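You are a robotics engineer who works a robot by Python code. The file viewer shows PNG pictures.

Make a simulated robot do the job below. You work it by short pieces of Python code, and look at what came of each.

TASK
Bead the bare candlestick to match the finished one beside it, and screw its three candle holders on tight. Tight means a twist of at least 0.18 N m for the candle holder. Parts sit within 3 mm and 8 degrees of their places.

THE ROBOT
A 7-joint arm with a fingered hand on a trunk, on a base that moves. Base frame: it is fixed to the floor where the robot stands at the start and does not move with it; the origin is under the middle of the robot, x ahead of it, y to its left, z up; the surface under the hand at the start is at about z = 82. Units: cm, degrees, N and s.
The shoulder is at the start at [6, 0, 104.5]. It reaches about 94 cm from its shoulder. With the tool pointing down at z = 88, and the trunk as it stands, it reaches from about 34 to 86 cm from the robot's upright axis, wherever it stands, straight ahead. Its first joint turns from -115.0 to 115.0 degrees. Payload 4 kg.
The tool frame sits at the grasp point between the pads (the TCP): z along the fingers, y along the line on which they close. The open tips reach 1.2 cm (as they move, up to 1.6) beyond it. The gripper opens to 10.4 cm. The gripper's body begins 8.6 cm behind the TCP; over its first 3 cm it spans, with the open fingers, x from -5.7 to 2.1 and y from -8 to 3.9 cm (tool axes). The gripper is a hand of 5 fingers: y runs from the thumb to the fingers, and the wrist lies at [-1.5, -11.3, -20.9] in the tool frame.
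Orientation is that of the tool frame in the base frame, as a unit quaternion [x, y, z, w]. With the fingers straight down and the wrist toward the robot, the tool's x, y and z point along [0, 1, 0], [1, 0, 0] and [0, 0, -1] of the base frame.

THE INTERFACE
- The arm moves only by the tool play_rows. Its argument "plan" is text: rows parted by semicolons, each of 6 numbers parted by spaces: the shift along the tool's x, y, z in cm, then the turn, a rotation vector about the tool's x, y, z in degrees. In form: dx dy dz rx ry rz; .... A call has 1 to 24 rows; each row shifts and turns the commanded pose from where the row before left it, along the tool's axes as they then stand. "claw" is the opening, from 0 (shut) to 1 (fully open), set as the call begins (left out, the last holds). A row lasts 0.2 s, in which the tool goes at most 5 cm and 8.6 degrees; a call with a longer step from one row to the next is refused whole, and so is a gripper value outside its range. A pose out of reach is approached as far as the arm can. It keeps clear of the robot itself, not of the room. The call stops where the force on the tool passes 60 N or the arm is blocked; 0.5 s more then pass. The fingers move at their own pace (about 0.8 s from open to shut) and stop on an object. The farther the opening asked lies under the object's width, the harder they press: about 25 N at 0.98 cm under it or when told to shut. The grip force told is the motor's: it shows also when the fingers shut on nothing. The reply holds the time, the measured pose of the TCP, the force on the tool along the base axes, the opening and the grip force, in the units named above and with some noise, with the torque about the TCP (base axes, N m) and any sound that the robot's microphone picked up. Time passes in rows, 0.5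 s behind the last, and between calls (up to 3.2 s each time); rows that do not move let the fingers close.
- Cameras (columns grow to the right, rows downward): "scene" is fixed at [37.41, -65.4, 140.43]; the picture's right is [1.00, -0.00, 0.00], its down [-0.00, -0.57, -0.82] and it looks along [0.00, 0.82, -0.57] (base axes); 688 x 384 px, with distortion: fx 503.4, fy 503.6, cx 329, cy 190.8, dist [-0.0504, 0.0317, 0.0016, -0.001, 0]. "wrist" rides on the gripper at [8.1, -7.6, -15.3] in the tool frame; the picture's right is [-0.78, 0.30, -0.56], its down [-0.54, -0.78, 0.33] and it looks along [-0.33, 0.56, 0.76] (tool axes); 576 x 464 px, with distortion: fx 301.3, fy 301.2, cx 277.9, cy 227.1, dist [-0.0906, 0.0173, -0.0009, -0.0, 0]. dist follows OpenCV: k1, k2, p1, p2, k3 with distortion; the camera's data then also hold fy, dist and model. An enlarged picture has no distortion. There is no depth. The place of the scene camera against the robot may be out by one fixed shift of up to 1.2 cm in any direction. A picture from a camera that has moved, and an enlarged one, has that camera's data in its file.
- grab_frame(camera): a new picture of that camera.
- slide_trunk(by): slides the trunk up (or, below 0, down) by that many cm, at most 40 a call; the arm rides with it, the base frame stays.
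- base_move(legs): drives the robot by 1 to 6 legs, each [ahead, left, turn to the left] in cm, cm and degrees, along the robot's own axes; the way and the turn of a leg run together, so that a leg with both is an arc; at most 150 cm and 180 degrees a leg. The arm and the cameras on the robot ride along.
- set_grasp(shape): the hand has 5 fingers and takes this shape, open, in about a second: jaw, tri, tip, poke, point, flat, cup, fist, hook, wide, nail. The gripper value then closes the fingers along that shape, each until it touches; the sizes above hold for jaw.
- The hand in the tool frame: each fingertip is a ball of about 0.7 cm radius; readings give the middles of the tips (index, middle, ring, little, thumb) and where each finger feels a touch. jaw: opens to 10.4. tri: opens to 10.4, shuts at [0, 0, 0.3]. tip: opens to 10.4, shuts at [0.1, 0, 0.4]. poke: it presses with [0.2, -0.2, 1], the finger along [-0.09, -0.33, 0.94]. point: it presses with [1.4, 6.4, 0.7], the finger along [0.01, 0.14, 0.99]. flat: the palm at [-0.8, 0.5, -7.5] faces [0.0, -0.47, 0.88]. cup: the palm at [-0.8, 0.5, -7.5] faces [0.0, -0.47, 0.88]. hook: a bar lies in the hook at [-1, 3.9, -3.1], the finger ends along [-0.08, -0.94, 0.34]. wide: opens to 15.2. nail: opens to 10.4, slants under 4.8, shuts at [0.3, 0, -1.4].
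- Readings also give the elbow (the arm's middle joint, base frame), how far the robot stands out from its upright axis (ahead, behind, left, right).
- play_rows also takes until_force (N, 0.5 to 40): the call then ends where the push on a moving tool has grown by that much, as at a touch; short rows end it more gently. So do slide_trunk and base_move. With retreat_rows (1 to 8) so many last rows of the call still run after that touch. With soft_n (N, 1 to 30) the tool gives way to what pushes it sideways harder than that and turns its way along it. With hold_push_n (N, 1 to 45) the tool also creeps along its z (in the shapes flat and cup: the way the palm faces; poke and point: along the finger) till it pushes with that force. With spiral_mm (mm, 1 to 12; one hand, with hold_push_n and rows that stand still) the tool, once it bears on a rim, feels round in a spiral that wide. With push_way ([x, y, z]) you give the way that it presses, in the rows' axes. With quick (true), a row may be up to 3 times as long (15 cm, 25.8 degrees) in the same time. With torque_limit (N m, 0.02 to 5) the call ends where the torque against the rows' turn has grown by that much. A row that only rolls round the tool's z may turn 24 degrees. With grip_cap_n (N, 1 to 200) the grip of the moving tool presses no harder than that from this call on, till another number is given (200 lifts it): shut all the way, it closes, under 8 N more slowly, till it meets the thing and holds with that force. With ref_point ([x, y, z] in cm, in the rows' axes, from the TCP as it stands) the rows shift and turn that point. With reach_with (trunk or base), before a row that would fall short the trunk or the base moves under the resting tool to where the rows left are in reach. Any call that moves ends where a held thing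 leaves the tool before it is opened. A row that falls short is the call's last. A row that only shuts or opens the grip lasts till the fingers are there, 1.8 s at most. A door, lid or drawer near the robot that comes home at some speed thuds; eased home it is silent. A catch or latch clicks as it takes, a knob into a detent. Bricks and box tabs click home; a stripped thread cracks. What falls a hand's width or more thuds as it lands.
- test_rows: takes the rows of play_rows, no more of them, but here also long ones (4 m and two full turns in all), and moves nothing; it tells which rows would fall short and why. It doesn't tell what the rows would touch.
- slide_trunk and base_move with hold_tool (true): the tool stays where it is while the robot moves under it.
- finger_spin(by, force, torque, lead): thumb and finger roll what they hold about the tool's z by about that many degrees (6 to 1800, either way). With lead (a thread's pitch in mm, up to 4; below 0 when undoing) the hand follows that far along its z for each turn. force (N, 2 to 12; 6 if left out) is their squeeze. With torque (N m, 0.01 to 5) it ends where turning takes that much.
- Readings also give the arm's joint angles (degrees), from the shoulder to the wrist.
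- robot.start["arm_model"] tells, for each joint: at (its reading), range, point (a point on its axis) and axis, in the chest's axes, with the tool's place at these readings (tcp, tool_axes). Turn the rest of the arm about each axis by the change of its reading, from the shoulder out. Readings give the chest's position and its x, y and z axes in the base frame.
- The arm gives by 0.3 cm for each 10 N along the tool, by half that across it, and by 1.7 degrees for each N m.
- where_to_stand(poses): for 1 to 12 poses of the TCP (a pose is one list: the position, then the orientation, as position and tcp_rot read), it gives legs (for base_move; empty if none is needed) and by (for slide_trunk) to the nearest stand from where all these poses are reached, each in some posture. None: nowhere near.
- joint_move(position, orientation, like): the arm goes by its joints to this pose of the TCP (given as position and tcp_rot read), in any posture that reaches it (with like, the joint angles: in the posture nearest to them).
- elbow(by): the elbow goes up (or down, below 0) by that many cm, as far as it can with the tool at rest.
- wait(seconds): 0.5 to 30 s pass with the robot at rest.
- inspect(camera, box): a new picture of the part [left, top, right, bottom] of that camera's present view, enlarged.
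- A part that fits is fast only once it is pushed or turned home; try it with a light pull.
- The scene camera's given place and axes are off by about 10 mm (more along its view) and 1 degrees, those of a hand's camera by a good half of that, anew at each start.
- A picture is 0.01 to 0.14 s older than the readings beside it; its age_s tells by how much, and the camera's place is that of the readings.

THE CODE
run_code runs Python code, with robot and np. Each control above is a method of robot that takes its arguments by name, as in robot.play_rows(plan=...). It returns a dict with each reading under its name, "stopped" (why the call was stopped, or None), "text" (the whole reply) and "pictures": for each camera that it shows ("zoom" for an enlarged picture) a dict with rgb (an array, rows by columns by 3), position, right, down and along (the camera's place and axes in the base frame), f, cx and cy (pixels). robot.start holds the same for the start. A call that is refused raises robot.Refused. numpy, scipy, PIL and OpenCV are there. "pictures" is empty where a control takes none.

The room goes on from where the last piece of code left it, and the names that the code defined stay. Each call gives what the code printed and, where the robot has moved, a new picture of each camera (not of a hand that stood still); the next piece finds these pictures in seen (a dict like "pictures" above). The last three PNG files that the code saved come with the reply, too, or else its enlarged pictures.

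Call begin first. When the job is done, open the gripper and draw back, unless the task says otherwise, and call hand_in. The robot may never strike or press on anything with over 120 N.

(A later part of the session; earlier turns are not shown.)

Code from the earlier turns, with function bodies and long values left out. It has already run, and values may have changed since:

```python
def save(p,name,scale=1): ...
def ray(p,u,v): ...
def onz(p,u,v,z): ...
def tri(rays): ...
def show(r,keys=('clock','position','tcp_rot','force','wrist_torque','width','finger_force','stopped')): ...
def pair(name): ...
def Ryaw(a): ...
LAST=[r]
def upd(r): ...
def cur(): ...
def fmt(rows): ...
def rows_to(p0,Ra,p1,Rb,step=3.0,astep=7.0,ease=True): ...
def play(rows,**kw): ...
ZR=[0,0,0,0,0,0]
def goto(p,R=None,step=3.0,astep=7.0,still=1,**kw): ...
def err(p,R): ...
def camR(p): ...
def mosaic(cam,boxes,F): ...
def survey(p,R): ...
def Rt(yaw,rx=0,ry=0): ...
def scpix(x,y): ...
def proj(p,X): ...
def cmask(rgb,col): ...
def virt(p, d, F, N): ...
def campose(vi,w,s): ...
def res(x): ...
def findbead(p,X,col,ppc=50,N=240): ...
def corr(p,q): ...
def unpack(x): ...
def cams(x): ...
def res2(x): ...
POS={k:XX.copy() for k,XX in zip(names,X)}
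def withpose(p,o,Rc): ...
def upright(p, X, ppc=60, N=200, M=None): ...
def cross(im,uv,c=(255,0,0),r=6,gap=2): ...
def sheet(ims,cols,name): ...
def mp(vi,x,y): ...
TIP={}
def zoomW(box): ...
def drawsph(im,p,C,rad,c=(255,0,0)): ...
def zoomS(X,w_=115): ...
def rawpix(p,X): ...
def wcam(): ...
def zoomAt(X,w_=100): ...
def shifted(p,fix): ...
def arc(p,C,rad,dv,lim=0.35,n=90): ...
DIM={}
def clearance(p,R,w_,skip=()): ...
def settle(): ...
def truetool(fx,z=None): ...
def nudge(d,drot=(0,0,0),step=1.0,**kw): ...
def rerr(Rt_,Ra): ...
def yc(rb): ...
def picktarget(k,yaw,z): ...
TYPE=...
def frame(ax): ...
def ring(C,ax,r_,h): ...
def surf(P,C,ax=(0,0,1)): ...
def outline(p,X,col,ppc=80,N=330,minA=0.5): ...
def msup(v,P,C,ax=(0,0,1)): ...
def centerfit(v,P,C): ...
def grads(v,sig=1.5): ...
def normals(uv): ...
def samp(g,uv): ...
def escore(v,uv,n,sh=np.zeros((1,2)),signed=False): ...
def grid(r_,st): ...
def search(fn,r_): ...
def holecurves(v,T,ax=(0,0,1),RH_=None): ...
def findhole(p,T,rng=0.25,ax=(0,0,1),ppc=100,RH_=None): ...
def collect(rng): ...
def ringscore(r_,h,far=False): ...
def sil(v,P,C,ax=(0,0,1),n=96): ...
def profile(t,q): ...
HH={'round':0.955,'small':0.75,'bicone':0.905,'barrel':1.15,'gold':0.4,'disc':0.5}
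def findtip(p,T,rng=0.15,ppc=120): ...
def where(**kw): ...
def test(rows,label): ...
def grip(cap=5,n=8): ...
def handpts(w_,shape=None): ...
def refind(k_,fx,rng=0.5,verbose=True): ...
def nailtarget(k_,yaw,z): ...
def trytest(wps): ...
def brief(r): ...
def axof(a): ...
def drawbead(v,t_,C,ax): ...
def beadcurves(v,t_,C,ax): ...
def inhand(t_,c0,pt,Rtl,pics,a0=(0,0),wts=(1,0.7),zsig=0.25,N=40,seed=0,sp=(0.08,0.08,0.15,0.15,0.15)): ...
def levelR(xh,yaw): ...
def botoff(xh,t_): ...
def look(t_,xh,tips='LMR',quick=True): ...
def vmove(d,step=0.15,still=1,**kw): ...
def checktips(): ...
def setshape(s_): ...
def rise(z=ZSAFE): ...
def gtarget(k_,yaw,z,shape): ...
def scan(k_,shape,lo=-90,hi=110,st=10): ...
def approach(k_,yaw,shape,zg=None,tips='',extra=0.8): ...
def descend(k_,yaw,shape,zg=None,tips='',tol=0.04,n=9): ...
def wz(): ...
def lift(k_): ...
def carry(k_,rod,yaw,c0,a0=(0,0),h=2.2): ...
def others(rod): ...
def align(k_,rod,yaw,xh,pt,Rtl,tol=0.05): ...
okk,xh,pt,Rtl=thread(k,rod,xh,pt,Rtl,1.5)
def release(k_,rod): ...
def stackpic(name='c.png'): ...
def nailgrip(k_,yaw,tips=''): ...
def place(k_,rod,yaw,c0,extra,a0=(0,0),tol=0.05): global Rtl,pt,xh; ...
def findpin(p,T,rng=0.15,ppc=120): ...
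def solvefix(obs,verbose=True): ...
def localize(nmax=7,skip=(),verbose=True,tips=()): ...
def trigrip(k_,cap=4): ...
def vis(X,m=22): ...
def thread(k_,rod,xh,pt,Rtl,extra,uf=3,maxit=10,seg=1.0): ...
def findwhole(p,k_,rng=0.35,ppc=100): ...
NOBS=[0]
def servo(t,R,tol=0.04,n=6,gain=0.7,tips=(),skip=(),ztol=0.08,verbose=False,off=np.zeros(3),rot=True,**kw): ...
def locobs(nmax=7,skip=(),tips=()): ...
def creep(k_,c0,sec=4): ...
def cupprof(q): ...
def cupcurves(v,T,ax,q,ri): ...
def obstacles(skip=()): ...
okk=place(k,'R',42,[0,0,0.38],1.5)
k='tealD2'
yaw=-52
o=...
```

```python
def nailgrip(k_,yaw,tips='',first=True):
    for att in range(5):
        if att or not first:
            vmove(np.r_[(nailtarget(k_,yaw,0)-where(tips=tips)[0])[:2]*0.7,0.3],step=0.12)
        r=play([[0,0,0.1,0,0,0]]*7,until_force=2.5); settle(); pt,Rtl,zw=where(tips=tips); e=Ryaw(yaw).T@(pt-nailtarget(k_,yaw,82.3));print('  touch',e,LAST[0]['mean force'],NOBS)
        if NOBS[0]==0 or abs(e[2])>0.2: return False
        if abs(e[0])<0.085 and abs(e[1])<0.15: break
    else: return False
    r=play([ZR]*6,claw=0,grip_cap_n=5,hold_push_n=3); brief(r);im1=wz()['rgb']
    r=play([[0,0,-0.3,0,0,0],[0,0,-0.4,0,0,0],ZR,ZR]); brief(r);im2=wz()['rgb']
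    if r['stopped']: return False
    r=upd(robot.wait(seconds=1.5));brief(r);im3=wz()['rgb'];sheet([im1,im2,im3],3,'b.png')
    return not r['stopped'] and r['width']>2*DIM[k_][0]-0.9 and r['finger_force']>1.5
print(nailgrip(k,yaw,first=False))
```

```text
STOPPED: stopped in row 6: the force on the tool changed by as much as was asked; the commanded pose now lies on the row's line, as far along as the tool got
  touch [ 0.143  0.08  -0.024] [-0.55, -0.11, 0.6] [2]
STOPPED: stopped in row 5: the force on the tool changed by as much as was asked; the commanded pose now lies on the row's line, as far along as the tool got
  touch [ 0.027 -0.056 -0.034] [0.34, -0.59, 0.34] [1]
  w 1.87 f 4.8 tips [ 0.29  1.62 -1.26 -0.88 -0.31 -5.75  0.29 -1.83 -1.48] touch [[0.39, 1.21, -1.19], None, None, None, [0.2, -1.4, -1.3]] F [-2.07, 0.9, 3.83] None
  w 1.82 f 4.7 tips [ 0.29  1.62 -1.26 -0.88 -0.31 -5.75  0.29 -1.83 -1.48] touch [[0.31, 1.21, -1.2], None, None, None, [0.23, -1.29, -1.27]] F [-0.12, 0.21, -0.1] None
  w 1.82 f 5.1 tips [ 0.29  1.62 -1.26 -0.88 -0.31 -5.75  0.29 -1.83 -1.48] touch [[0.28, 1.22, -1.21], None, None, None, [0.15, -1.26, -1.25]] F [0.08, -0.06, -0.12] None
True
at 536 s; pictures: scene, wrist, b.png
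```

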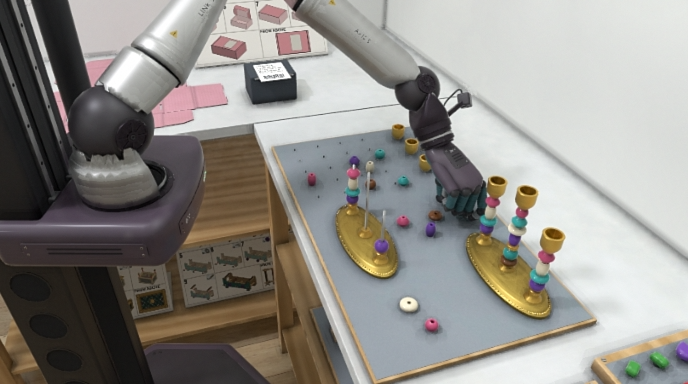

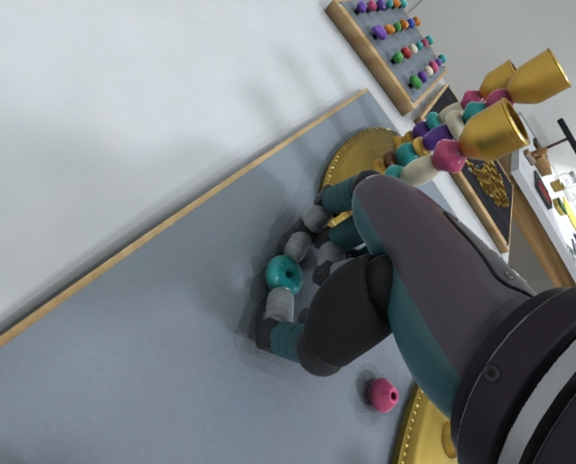

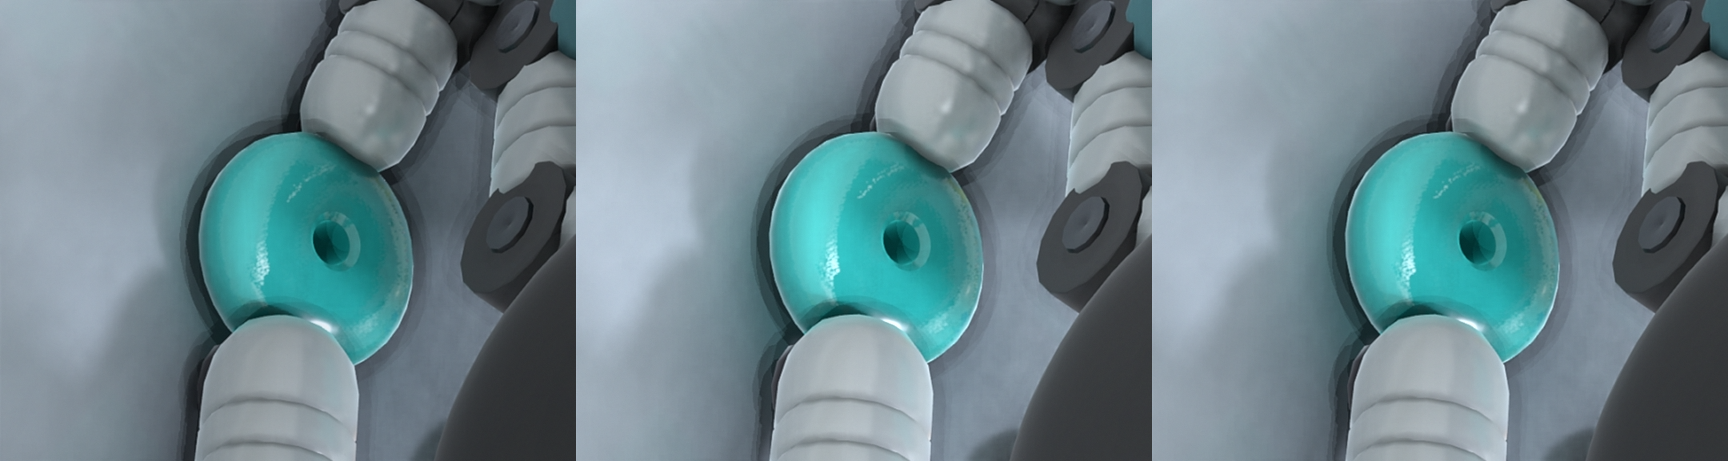

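```python
okk=place(k,'R',42,[0.24,-0.05,-0.98],0.5,a0=(0,-0.02));print(okk)
```

```text
w 1.84 f 4.7 tips [ 0.32  1.51 -1.41 -0.88 -0.31 -5.75  0.29 -1.83 -1.48] touch [[0.31, 1.16, -1.19], None, None, None, [0.13, -1.28, -0.98]] F [0.35, -0.03, -0.19] None
  in hand: centre [ 0.219 -0.063 -0.885] tilt deg [ 1.7 -4.2] score 8.51
  bottom [45.505 -6.36  95.867] axis [-4.1 -1.8]
  in hand: centre [ 0.196 -0.013 -0.942] tilt deg [ 2.3 -0.5] score 8.49
  bottom [45.667 -6.109 95.619] axis [2.2 3.1]
  fix [ 0.022 -0.1    0.05 ] [-0.103  0.005 -0.061] tipM:0.002 tipL:0.003 ivoryD:0.006 pinkB1:0.005 purpleBar:0.002 pinkR:0.003 xbrown:0.002
  err [ 0.1    0.059 -0.167] [0.1  0.07 0.1 ] F [0.06 0.11 0.11] n 7
  err [-0.012  0.    -0.06 ] [0.1  0.06 0.09] F [-0.03 -0.07 -0.29] n 7
  depth 0.66 off [-0.045  0.134] F [ 1.41 -2.27  0.19] w 1.77 4.9
  depth 1.39 off [-0.019  0.07 ] F [ 0.54  0.96 -0.19] w 1.77 5.4
  in hand: centre [ 0.129 -0.055 -0.785] tilt deg [ 5.2 -5.1] score 7.77
  bottom [45.489 -6.216 92.266] axis [-5.4 -0.9]
  final depth 1.54 of 1.00 off [0.036 0.004]
True
at 557 s; pictures: scene, wrist, b.png, a.png
```

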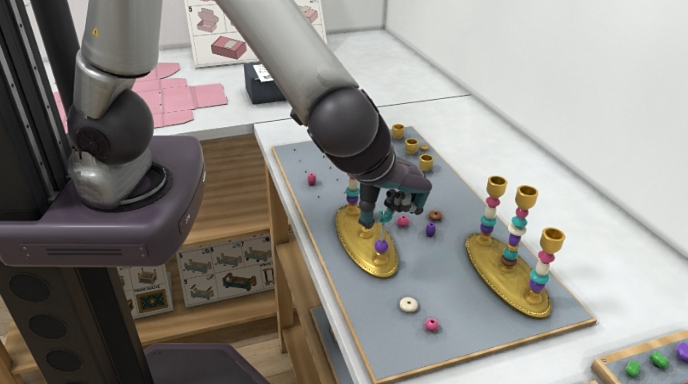

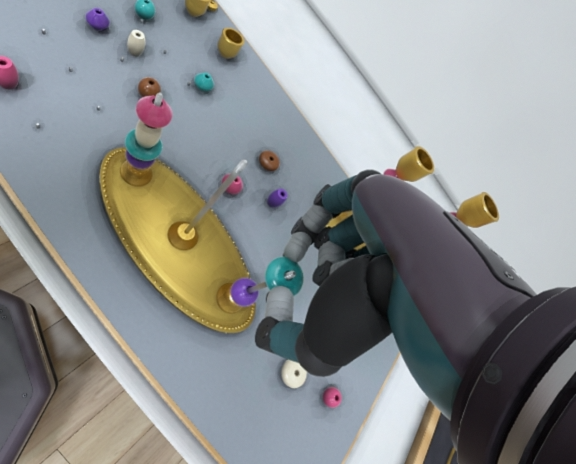

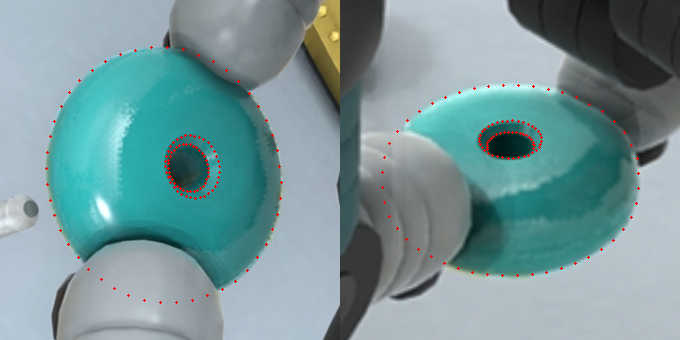

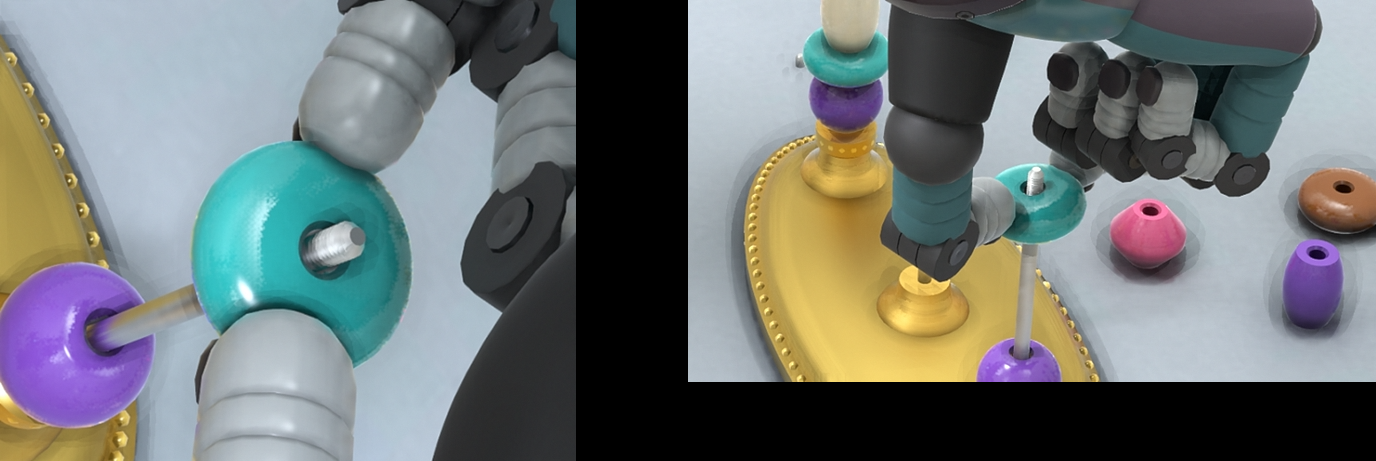

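```python
release(k,'R');stackpic()
k='ivoryA';yaw=-2
o=approach(k,yaw,'tri',zg=84.28,extra=0.8)
if o: print(LAST[0]['joint angles']);o=descend(k,yaw,'tri',zg=84.28,tol=0.05)
if o: sheet([o[2]['rgb'],zoomS(POS[k]+[0,0,1.5])['rgb']],2,'a.png')
if o and np.hypot(*(o[0]-picktarget(k,yaw,84.1))[:2])<0.06: print(trigrip(k))
```

```text
clearance (0.5, 'pin')
  fix [ 0.029  0.026 -0.021] [ 0.082  0.042 -0.084] xpurple:0.011 tealR:0.004 gold2:0.002 pin1:0.004 pin2:0.007 pin3:0.003 pin5:0.004
  refind ivoryA [-0.007  0.005  0.   ] 3.17 0.97
  fix [ 0.036  0.021 -0.034] [ 0.126  0.04  -0.072] xpurple:0.010 tealR:0.005 ivoryA:0.004 gold2:0.001 pin1:0.003 pin2:0.006 pin3:0.003
  err [0.046 0.103 0.181] [-0.09  0.07  0.01] F [ 0.81 -0.29 -0.12] n 7
[-37.9, 22.2, -3.0, 120.6, -73.5, 21.3, 104.1]
  fix [0.156 0.014 0.049] [ 0.087 -0.009 -0.133] xpurple:0.011 tealR:0.005 ivoryA:0.005 gold2:0.001 pin1:0.012 pin5:0.003
  err [-0.101  0.044 -0.107] [-0.01  0.11  0.02] F [-0.08  0.18 -0.44] n 6
  err [-0.083  0.055 -0.031] [-0.04  0.07  0.03] F [0.08 0.2  0.21] n 6
  err [ 0.03  -0.038 -0.061] [-0.05  0.08  0.03] F [ 0.04 -0.13 -0.15] n 6
  err [ 0.028 -0.037 -0.06 ] [-0.05  0.08  0.03] F [0.02 0.3  0.4 ] n 6
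  err [0.062 0.059 0.085] [-0.03  0.07  0.04] F [ 0.09 -0.1  -0.11] n 6
  err [-0.017 -0.027  0.03 ] [-0.01  0.11  0.03] F [-0.06 -0.03  0.21] n 6
  w 0.68 f 4.1 tips [ 0.8   1.01  0.53 -0.89  1.18  0.41 -0.02 -1.36  0.31] touch [[0.43, 0.69, 0.43], [-0.64, 0.62, 0.48], None, None, [-0.08, -0.86, 0.35]] F [-0.02, -0.1, 0.18] None
  w 0.68 f 4.4 tips [ 0.8   1.01  0.53 -0.89  1.18  0.41 -0.02 -1.36  0.31] touch [[0.54, 0.61, 0.43], [-0.66, 0.57, 0.34], None, None, [-0.12, -0.83, 0.32]] F [-0.42, 0.17, -0.05] None
  w 0.68 f 4.4 tips [ 0.8   1.01  0.53 -0.89  1.18  0.41 -0.02 -1.36  0.31] touch [[0.47, 0.62, 0.44], [-0.65, 0.62, 0.39], None, None, [-0.12, -0.86, 0.32]] F [-0.05, 0.1, -0.06] None
False
at 584 s; pictures: scene, wrist, c.png, a.png, b.png
```

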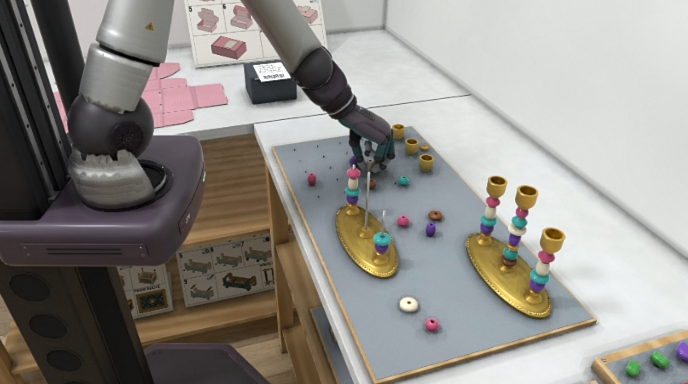

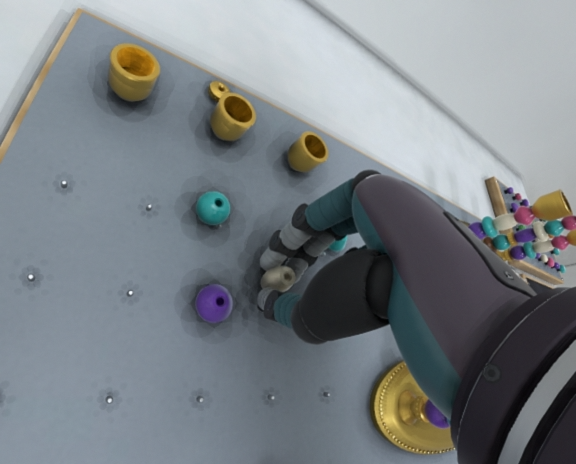

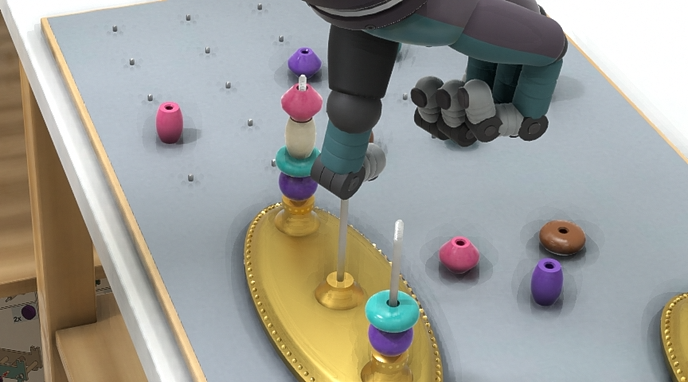

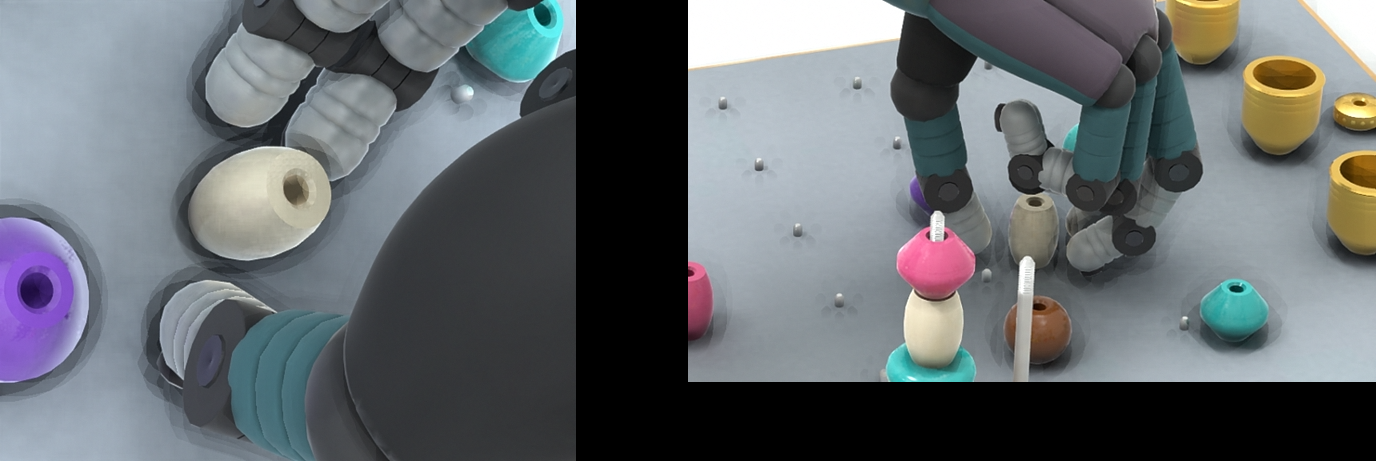

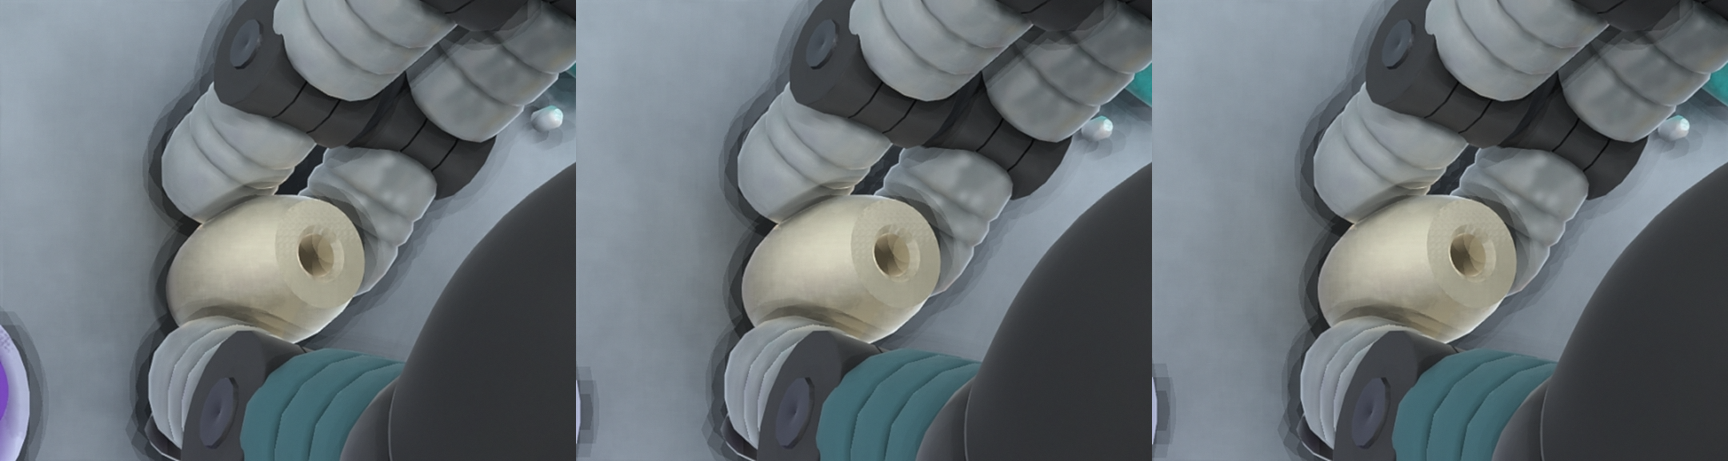

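```python
okk=place(k,'R',42,[0,0.05,0.33],1.0);print(okk)
```

```text
w 0.68 f 4.3 tips [ 0.8   1.01  0.53 -0.89  1.18  0.41 -0.02 -1.36  0.31] touch [[0.53, 0.73, 0.4], [-0.61, 0.59, 0.45], None, None, [-0.04, -0.79, 0.27]] F [0.18, -0.03, -0.26] None
  in hand: centre [-0.048  0.068  0.338] tilt deg [-0.2  1.7] score 10.18
  bottom [45.574 -6.267 95.906] axis [1.3 1. ]
  fix [-0.033 -0.07   0.026] [-0.065  0.155 -0.083] tipM:0.002 tipL:0.002 ivoryD:0.005 purpleBar:0.001 pinkR:0.004 xbrown:0.003 brownD:0.002
  err [-0.061 -0.045 -0.044] [-0.01 -0.38  0.02] F [-0.19  0.01 -0.09] n 7
  err [ 0.021  0.074 -0.03 ] [-0.01 -0.38  0.02] F [-0.37 -0.05  0.12] n 7
  err [ 0.024 -0.067  0.029] [-0.   -0.38  0.02] F [-0.15  0.36 -0.4 ] n 7
  err [ 0.026  0.002 -0.018] [-0.   -0.38  0.02] F [-0.35  0.25 -0.09] n 7
  depth 0.61 off [0.054 0.036] F [-0.44 -0.25  0.22] w 0.7 2.9
  depth 1.70 off [ 0.01  -0.065] F [0.12 0.97 0.31] w 0.52 3.9
  check
  in hand: centre [-0.03   0.062  0.357] tilt deg [ 1.  -0.1] score 10.24
  bottom [45.49  -6.267 92.085] axis [-1.7 -0.4]
  final depth 1.72 of 2.30 off [ 0.037 -0.047]
False
at 603 s; pictures: scene, wrist, b.png, a.png
```

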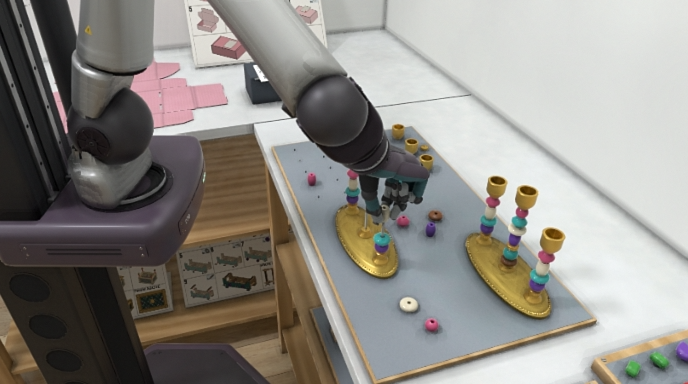

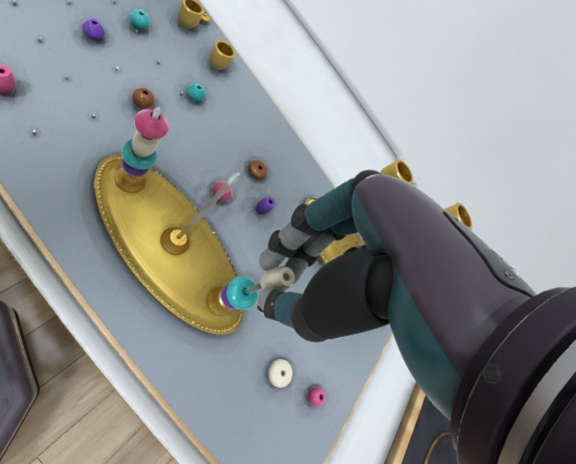

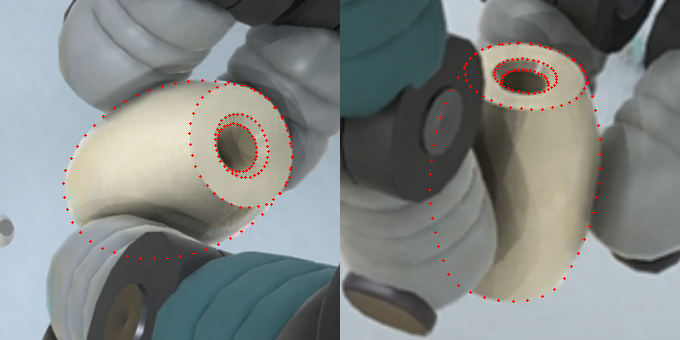

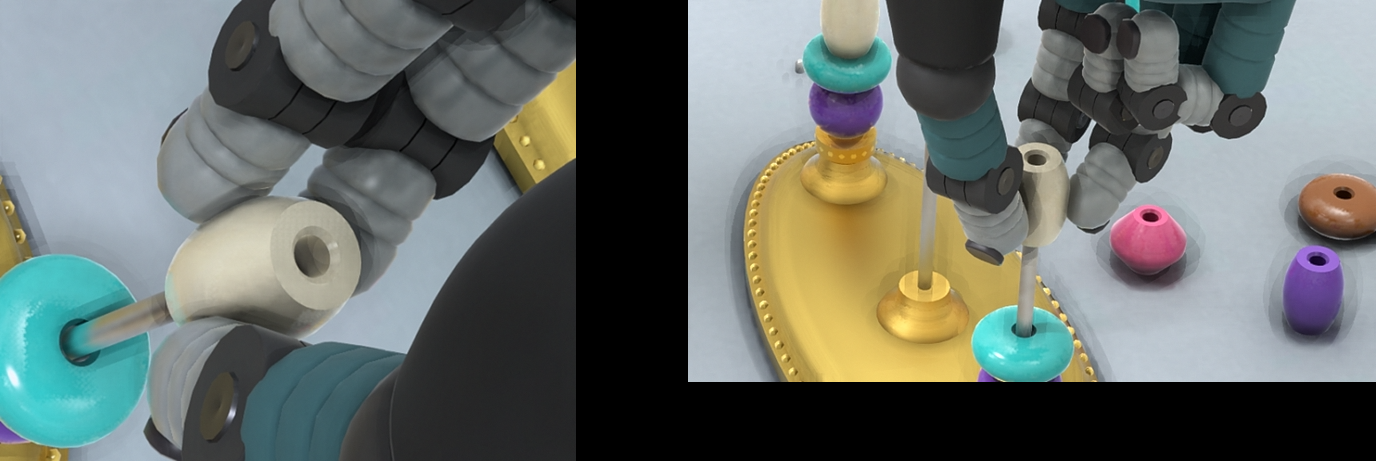

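```python
r=vmove([-0.02,0.03,-1.5],until_force=3);r=settle();brief(r)
xh,ims,pt,Rtl,zw,zs_=look(TYPE[k],xh,tips='LM');B=pt+Rtl@botoff(xh,TYPE[k]);print(B-TIP['R'])
sheet([zw['rgb'],zs_['rgb']],2,'a.png')
if TIP['R'][2]-B[2]>2.4: release(k,'R');stackpic();checktips()
scan('pinkB1','tri',-100,130)
```

```text
w 0.69 f 3.5 tips [ 0.88  1.18  0.52 -0.97  1.12  0.41  0.1  -1.24  0.3 ] touch [[0.43, 0.62, 0.42], [-0.57, 0.59, 0.39], None, None, [0.0, -0.87, 0.3]] F [-0.42, -0.86, -0.1] None
  in hand: centre [-0.025  0.058  0.32 ] tilt deg [0.3 1.6] score 9.26
  bottom [45.497 -6.206 90.768] axis [0.1 0.3]
[ 0.044  0.014 -3.039]
  tip L [ 0.005 -0.022  0.   ] 4.19 1.3
  tip M [ 0.007 -0.027  0.   ] 3.96 1.47
  tip R [ 0.015 -0.021  0.   ] 2.29 0.85
pinkB1 tri -100:0.0(base) -90:0.6(base) -80:1.1(base) -70:0.6(purpleBar) -60:-0.0(purpleBar) -50:-0.4(stL) -40:-0.5(purpleBar) -30:-0.2(purpleBar) -20:-0.5(purpleBar) -10:-0.8(rodM) 0:-1.5(rodM) 10:-1.3(rodM) 20:-1.2(rodM) 30:-0.8(rodM) 40:-0.6(rodM) 50:0.0(rodM) 60:0.3(base) 70:0.7(base) 80:1.1(base) 90:1.5(base) 100:2.0(base) 110:1.7(base) 120:1.2(purpleBar) 130:0.6(base)
at 611 s; pictures: scene, wrist, a.png, c.png
```

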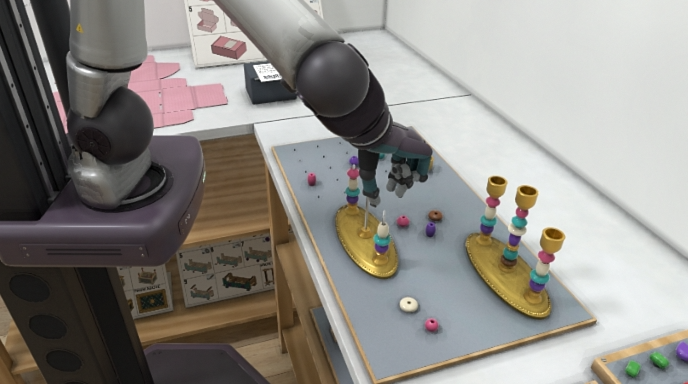

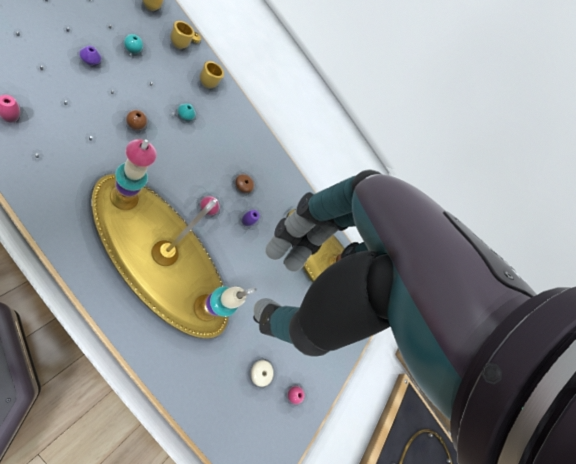

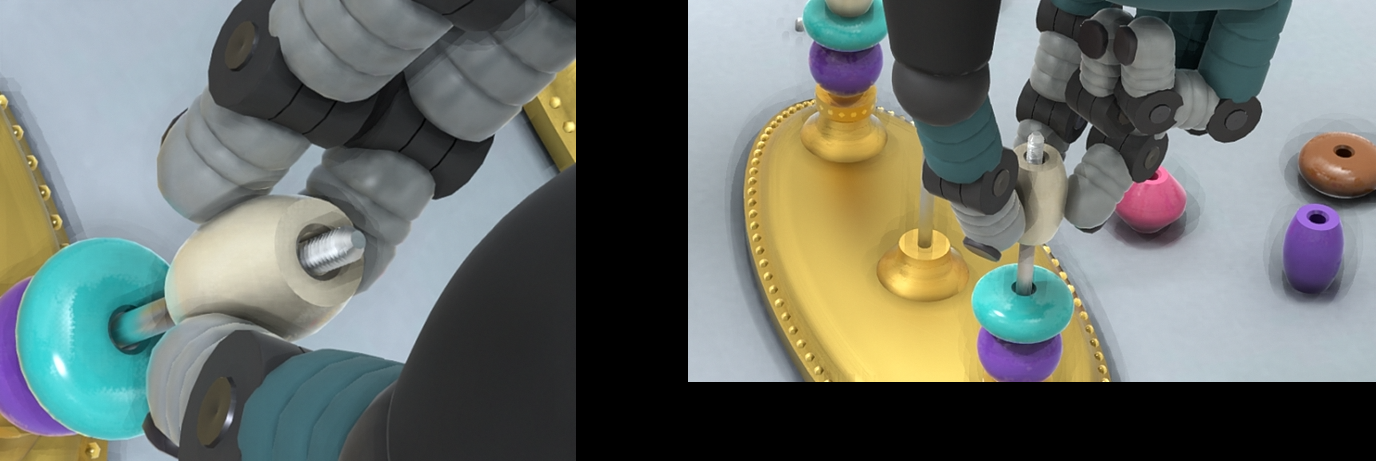

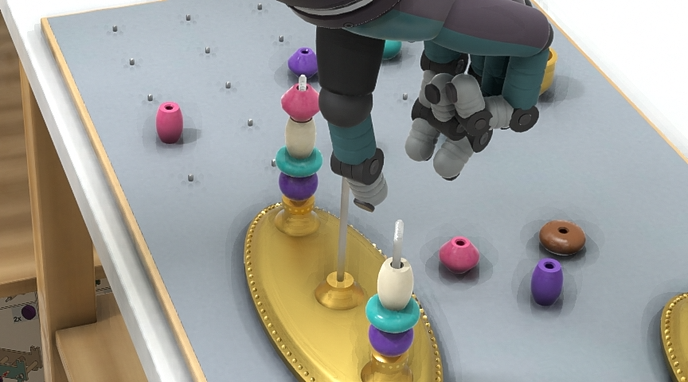

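```python
def trigrip(k_,cap=4):
    r=grip(cap,6);brief(r);im1=wz()['rgb']
    r=play([[0,0,-0.15,0,0,0]]*3+[ZR]*3);brief(r);im2=wz()['rgb']
    if r['stopped']: sheet([im1,im2],3,'b.png');return False
    r=upd(robot.wait(seconds=1.5));brief(r);im3=wz()['rgb'];sheet([im1,im2,im3],3,'b.png')
    tc=r.get('touch') or [None]*5
    return all(tc[i] is not None for i in (0,1,4)) and r['finger_force']>1.5
k='pinkB1';yaw=100
o=approach(k,yaw,'tri',zg=84.12,extra=0.8)
if o: print(LAST[0]['joint angles']);o=descend(k,yaw,'tri',zg=84.12,tol=0.06)
if o: sheet([o[2]['rgb'],zoomS(POS[k]+[0,0,1.5])['rgb']],2,'a.png')
if o and np.hypot(*(o[0]-picktarget(k,yaw,84.1))[:2])<0.07: print(trigrip(k))
```

```text
clearance (2.0, 'base')
  fix [-0.157 -0.014 -0.102] [ 0.033 -0.054 -0.034] purpleBar:0.004 xbrown:0.005 xpink:0.007 xpurple:0.004 tealR:0.004 pin4:0.003 pin5:0.452
  refind pinkB1 [0.009 0.005 0.   ] 2.42 1.11
  fix [-0.148 -0.012 -0.106] [ 0.04  -0.036 -0.02 ] pinkB1:0.004 purpleBar:0.005 xbrown:0.006 xpink:0.007 xpurple:0.003 tealR:0.005 pin4:0.003
  err [-0.154  0.259  0.356] [0.36 0.01 0.27] F [ 0.22  0.28 -0.22] n 7
  err [-0.14  -0.02  -0.023] [0.37 0.04 0.28] F [-0.1  -0.03  0.3 ] n 7
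  err [-0.03  -0.068 -0.065] [0.38 0.04 0.29] F [ 0.17 -0.11 -0.32] n 7
[0.7, 38.4, -10.1, 92.7, 43.7, 70.3, -132.3]
  fix [-0.013 -0.096 -0.073] [ 0.039 -0.039 -0.033] pinkB1:0.002 xbrown:0.005 xpink:0.007 xpurple:0.004 tealR:0.002 pin4:0.006 pin6:0.002
  err [ 0.049 -0.123 -0.295] [ 0.35 -0.01  0.27] F [-0.19 -0.04  0.34] n 7
  err [0.064 0.006 0.015] [0.3  0.02 0.27] F [-0.28  0.86  1.4 ] n 7
  err [-0.039  0.077 -0.004] [0.37 0.   0.28] F [-0.12  0.    0.29] n 7
  err [-0.029  0.023  0.031] [0.32 0.   0.28] F [ 0.33 -0.38  1.02] n 7
  err [-0.017 -0.029 -0.007] [ 0.36 -0.01  0.27] F [ 0.15 -0.13  0.39] n 7
  w 1.43 f 3.7 tips [ 0.97  1.28  0.47 -0.83  1.26  0.42  0.01 -1.81  0.26] touch [[0.66, 0.74, 0.37], [-0.6, 0.86, 0.41], None, None, [-0.01, -1.14, 0.32]] F [-0.12, 0.05, 0.0] None
  w 1.43 f 4.1 tips [ 0.97  1.28  0.47 -0.83  1.26  0.42  0.01 -1.81  0.26] touch [[0.63, 0.84, 0.31], [-0.47, 0.8, 0.39], None, None, [-0.01, -1.16, 0.3]] F [-0.53, 0.11, 0.06] None
  w 1.43 f 4.0 tips [ 0.97  1.28  0.47 -0.83  1.26  0.42  0.01 -1.81  0.26] touch [[0.6, 0.77, 0.38], [-0.48, 0.82, 0.4], None, None, [-0.02, -1.21, 0.29]] F [-0.24, -0.05, 0.03] None
True
at 632 s; pictures: scene, wrist, a.png, b.png
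```

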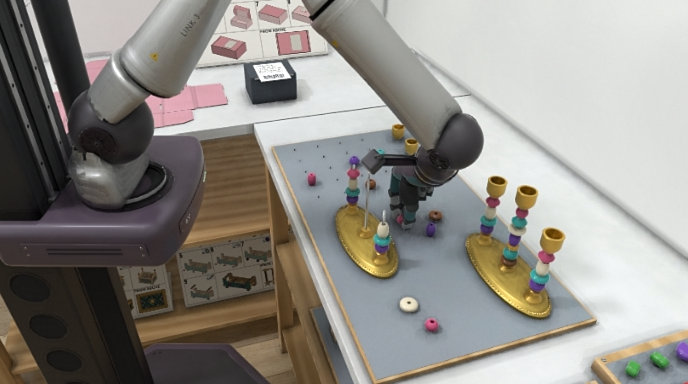

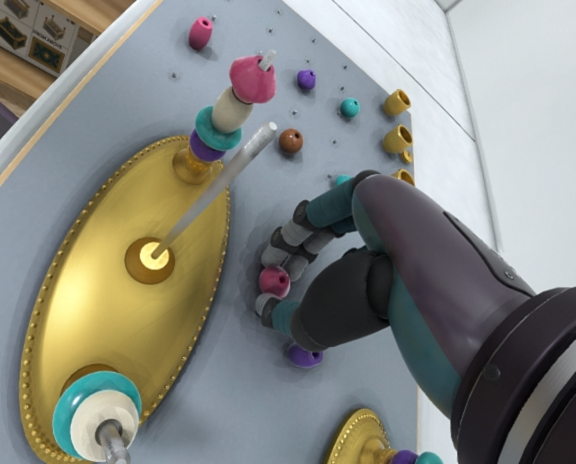

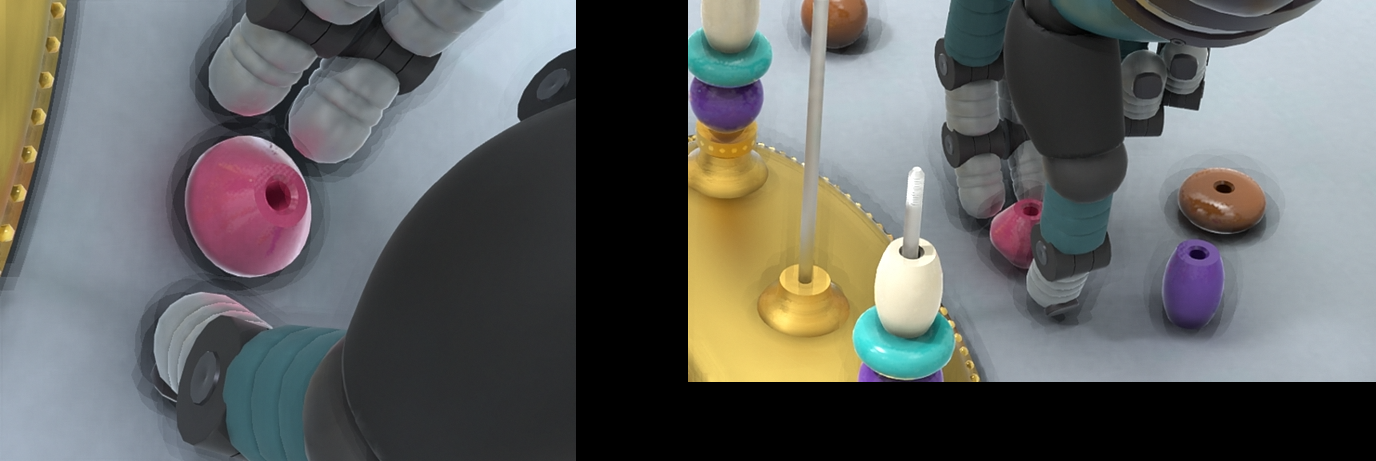

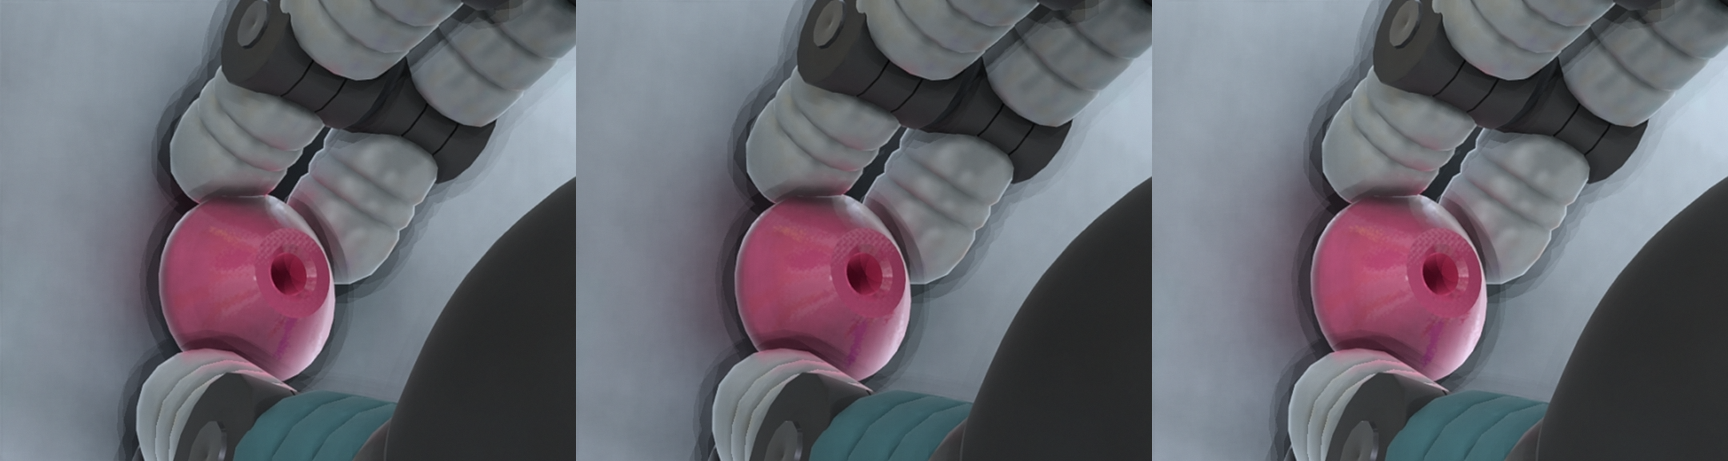

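```python
def thread(k_,rod,xh,pt,Rtl,extra,uf=3,maxit=10,seg=1.0):
    t_=TYPE[k_];goal=2*HH[t_]+extra;ims=[]
    B=pt+Rtl@botoff(xh,t_);F=np.zeros(3);stall=0
    for it in range(maxit):
        dep=TIP[rod][2]-B[2]
        if dep>goal-0.15: break
        lat=(TIP[rod]-B)[:2]*0.5
        if np.hypot(*F[:2])>0.8: lat=lat*0.5+np.clip(F[:2]/40,-0.08,0.08)
        if np.hypot(*F[:2])>2: vmove([*lat,0],step=0.06);lat=np.zeros(2)
        r=vmove([*lat,-min(goal-dep,seg if dep<0.7 else 1.6)],until_force=uf);r=settle();F=np.array(r['mean force'])
        pt,Rtl,zw=where(tips=others(rod));B=pt+Rtl@botoff(xh,t_);d2=TIP[rod][2]-B[2]
        print('  depth %.2f'%d2,'off',(B-TIP[rod])[:2],'F',F,'w',r['width'],r['finger_force'],NOBS)
        stall=stall+1 if d2-dep<0.12 else 0
        if stall>=2 or r['width']<2*DIM[k_][0]-1.35 or r['finger_force']<0.8 or np.linalg.norm(F)>6: print('  check');break
    xh,ims,pt,Rtl,zw,zs_=look(t_,xh,tips=others(rod))
    B=pt+Rtl@botoff(xh,t_);dep=TIP[rod][2]-B[2];print('  final depth %.2f of %.2f'%(dep,2*HH[t_]),'off',(B-TIP[rod])[:2])
    sheet([zw['rgb'],zs_['rgb']],2,'a.png')
    return dep>2*HH[t_]+0.1 and np.hypot(*(B-TIP[rod])[:2])<0.25,xh,pt,Rtl
okk=place(k,'R',42,[0,0,0.44],0.35);print(okk)
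```

```text
w 1.39 f 4.1 tips [ 0.97  1.28  0.47 -0.84  1.39  0.43  0.1  -1.72  0.23] touch [[0.73, 0.87, 0.45], [-0.55, 0.86, 0.46], None, None, [0.1, -1.08, 0.28]] F [0.02, 0.19, -0.27] None
  in hand: centre [ 0.057 -0.019  0.499] tilt deg [-1.   0.4] score 9.34
  bottom [45.287 -6.438 95.756] axis [ 0.7 -0.5]
  fix [-0.048  0.059 -0.052] [-0.01   0.008 -0.038] tipM:0.002 tipL:0.001 ivoryD:0.005 purpleBar:0.003 pinkR:0.005 xbrown:0.002 brownD:0.001
  err [-0.158  0.036 -0.195] [ 0.02 -0.14  0.17] F [ 0.15 -0.01  0.17] n 7
  err [-0.047 -0.008 -0.138] [ 0.02 -0.14  0.16] F [ 0.18 -0.2  -0.36] n 7
  depth 0.50 off [0.031 0.046] F [-0.46 -0.58 -0.15] w 1.33 4.3 [7]
  depth 1.52 off [ 0.017 -0.05 ] F [-0.54  0.52  0.28] w 1.32 4.4 [7]
  depth 2.20 off [0.04  0.062] F [-0.79 -0.15 -0.01] w 1.46 3.9 [7]
  in hand: centre [ 0.01  -0.007  0.494] tilt deg [-0.8 -2.2] score 9.06
  bottom [45.567 -6.16  91.617] axis [-1.9 -1.6]
  final depth 2.19 of 1.81 off [0.113 0.06 ]
True
at 649 s; pictures: scene, wrist, b.png, a.png
```

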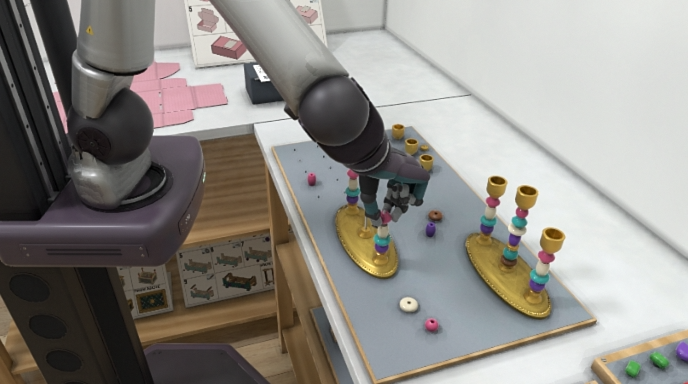

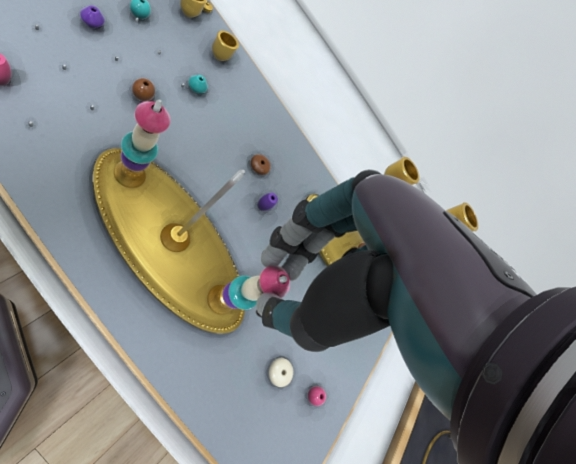

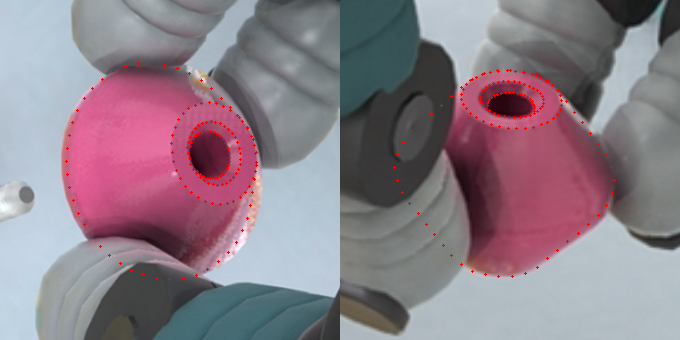

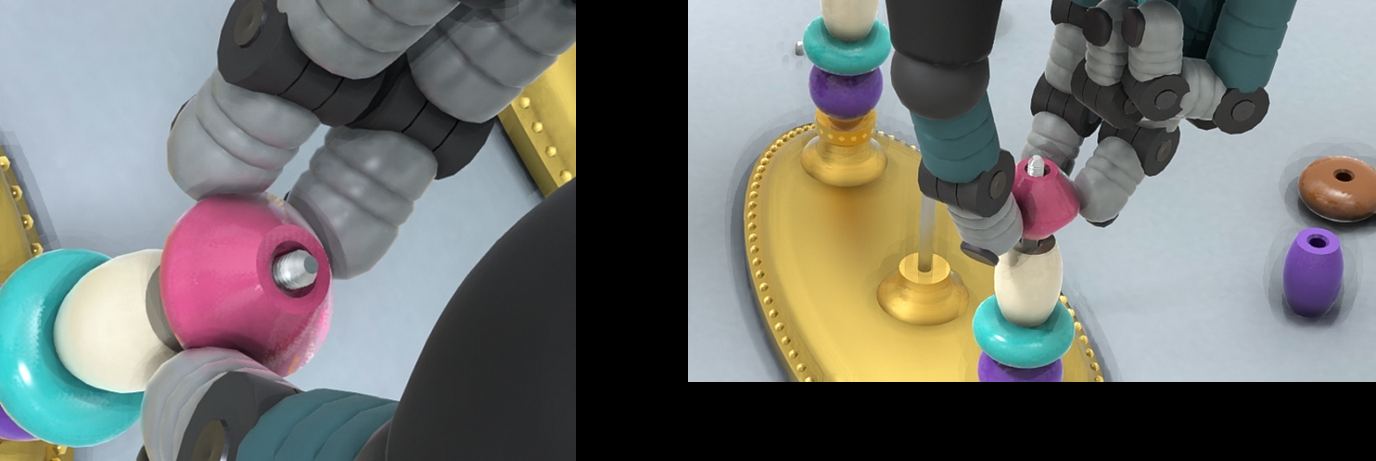

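```python
release(k,'R');stackpic();checktips()
scan('brownD','nail',-100,130);scan('tealR','tri',-100,130);scan('purpleBar','tri',-100,130);scan('ivoryD','nail',-100,130);scan('tealB','tri',-100,130)
```

```text
tip L [-0.    -0.022  0.   ] 4.12 1.31
  tip M [ 0.002 -0.029  0.   ] 3.31 0.91
  tip R [ 0.014 -0.014  0.   ] 3.16 1.47
brownD nail -100:-0.2(purpleBar) -90:0.4(purpleBar) -80:-0.0(purpleBar) -70:-0.5(purpleBar) -60:-0.5(purpleBar) -50:-0.2(purpleBar) -40:-0.2(purpleBar) -30:0.1(purpleBar) -20:0.4(purpleBar) -10:0.7(purpleBar) 0:1.0(purpleBar) 10:1.3(mbase) 20:1.3(mbase) 30:1.3(purpleBar) 40:0.5(purpleBar) 50:-0.2(purpleBar) 60:-0.8(purpleBar) 70:-1.0(purpleBar) 80:-0.5(purpleBar) 90:-0.6(modL) 100:-1.3(modL) 110:-1.7(modL) 120:-1.7(modL) 130:-1.2(modL)
tealR tri -100:0.5(pin) -90:0.5(pin) -80:0.5(pin) -70:0.6(pin) -60:0.6(pin) -50:0.8(pin) -40:1.0(pin) -30:1.2(pin) -20:1.3(c2) -10:0.7(c2) 0:0.4(c2) 10:0.4(c2) 20:0.4(c2) 30:0.4(c2) 40:0.6(c2) 50:0.5(pin) 60:0.5(pin) 70:0.5(pin) 80:0.6(pin) 90:0.6(pin) 100:0.4(pin) 110:0.5(pin) 120:0.6(pin) 130:0.4(pin)
purpleBar tri -100:0.8(brownD) -90:0.9(brownD) -80:1.2(brownD) -70:1.5(brownD) -60:1.5(mbase) -50:1.2(mbase) -40:1.0(mbase) -30:1.0(mbase) -20:1.1(mbase) -10:1.0(mbase) 0:1.0(mbase) 10:1.1(modL) 20:0.5(modL) 30:0.3(modL) 40:0.2(brownD) 50:0.0(brownD) 60:0.0(brownD) 70:0.2(brownD) 80:0.0(brownD) 90:0.0(brownD) 100:0.2(brownD) 110:-0.5(modL) 120:-1.6(modL) 130:-1.6(modL)
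ivoryD nail -100:-1.2(stR) -90:-0.3(stR) -80:-0.2(pinkR) -70:-0.8(pinkR) -60:-0.8(pinkR) -50:-0.6(pinkR) -40:0.0(pinkR) -30:0.0(pinkR) -20:-0.2(pinkR) -10:-0.2(pinkR) 0:-0.1(pinkR) 10:0.2(pinkR) 20:0.6(pinkR) 30:0.9(pinkR) 40:1.0(pinkR) 50:1.2(pinkR) 60:1.5(pinkR) 70:1.7(base) 80:1.1(base) 90:0.7(base) 100:-0.1(pinkR) 110:-0.8(pinkR) 120:-0.9(pinkR) 130:-0.9(pinkR)
tealB tri -100:1.6(pin) -90:1.5(pin) -80:1.2(pin) -70:0.9(pin) -60:0.7(pin) -50:0.4(pin) -40:0.2(pin) -30:0.0(pin) -20:-0.0(pin) -10:0.0(pin) 0:0.2(pin) 10:0.4(pin) 20:0.7(pin) 30:0.7(c3) 40:0.7(c3) 50:0.7(c3) 60:0.6(c3) 70:0.9(c3) 80:1.1(pin) 90:0.8(pin) 100:0.6(pin) 110:0.3(pin) 120:0.1(pin) 130:-0.0(pin)
at 654 s; pictures: scene, wrist, c.png
```

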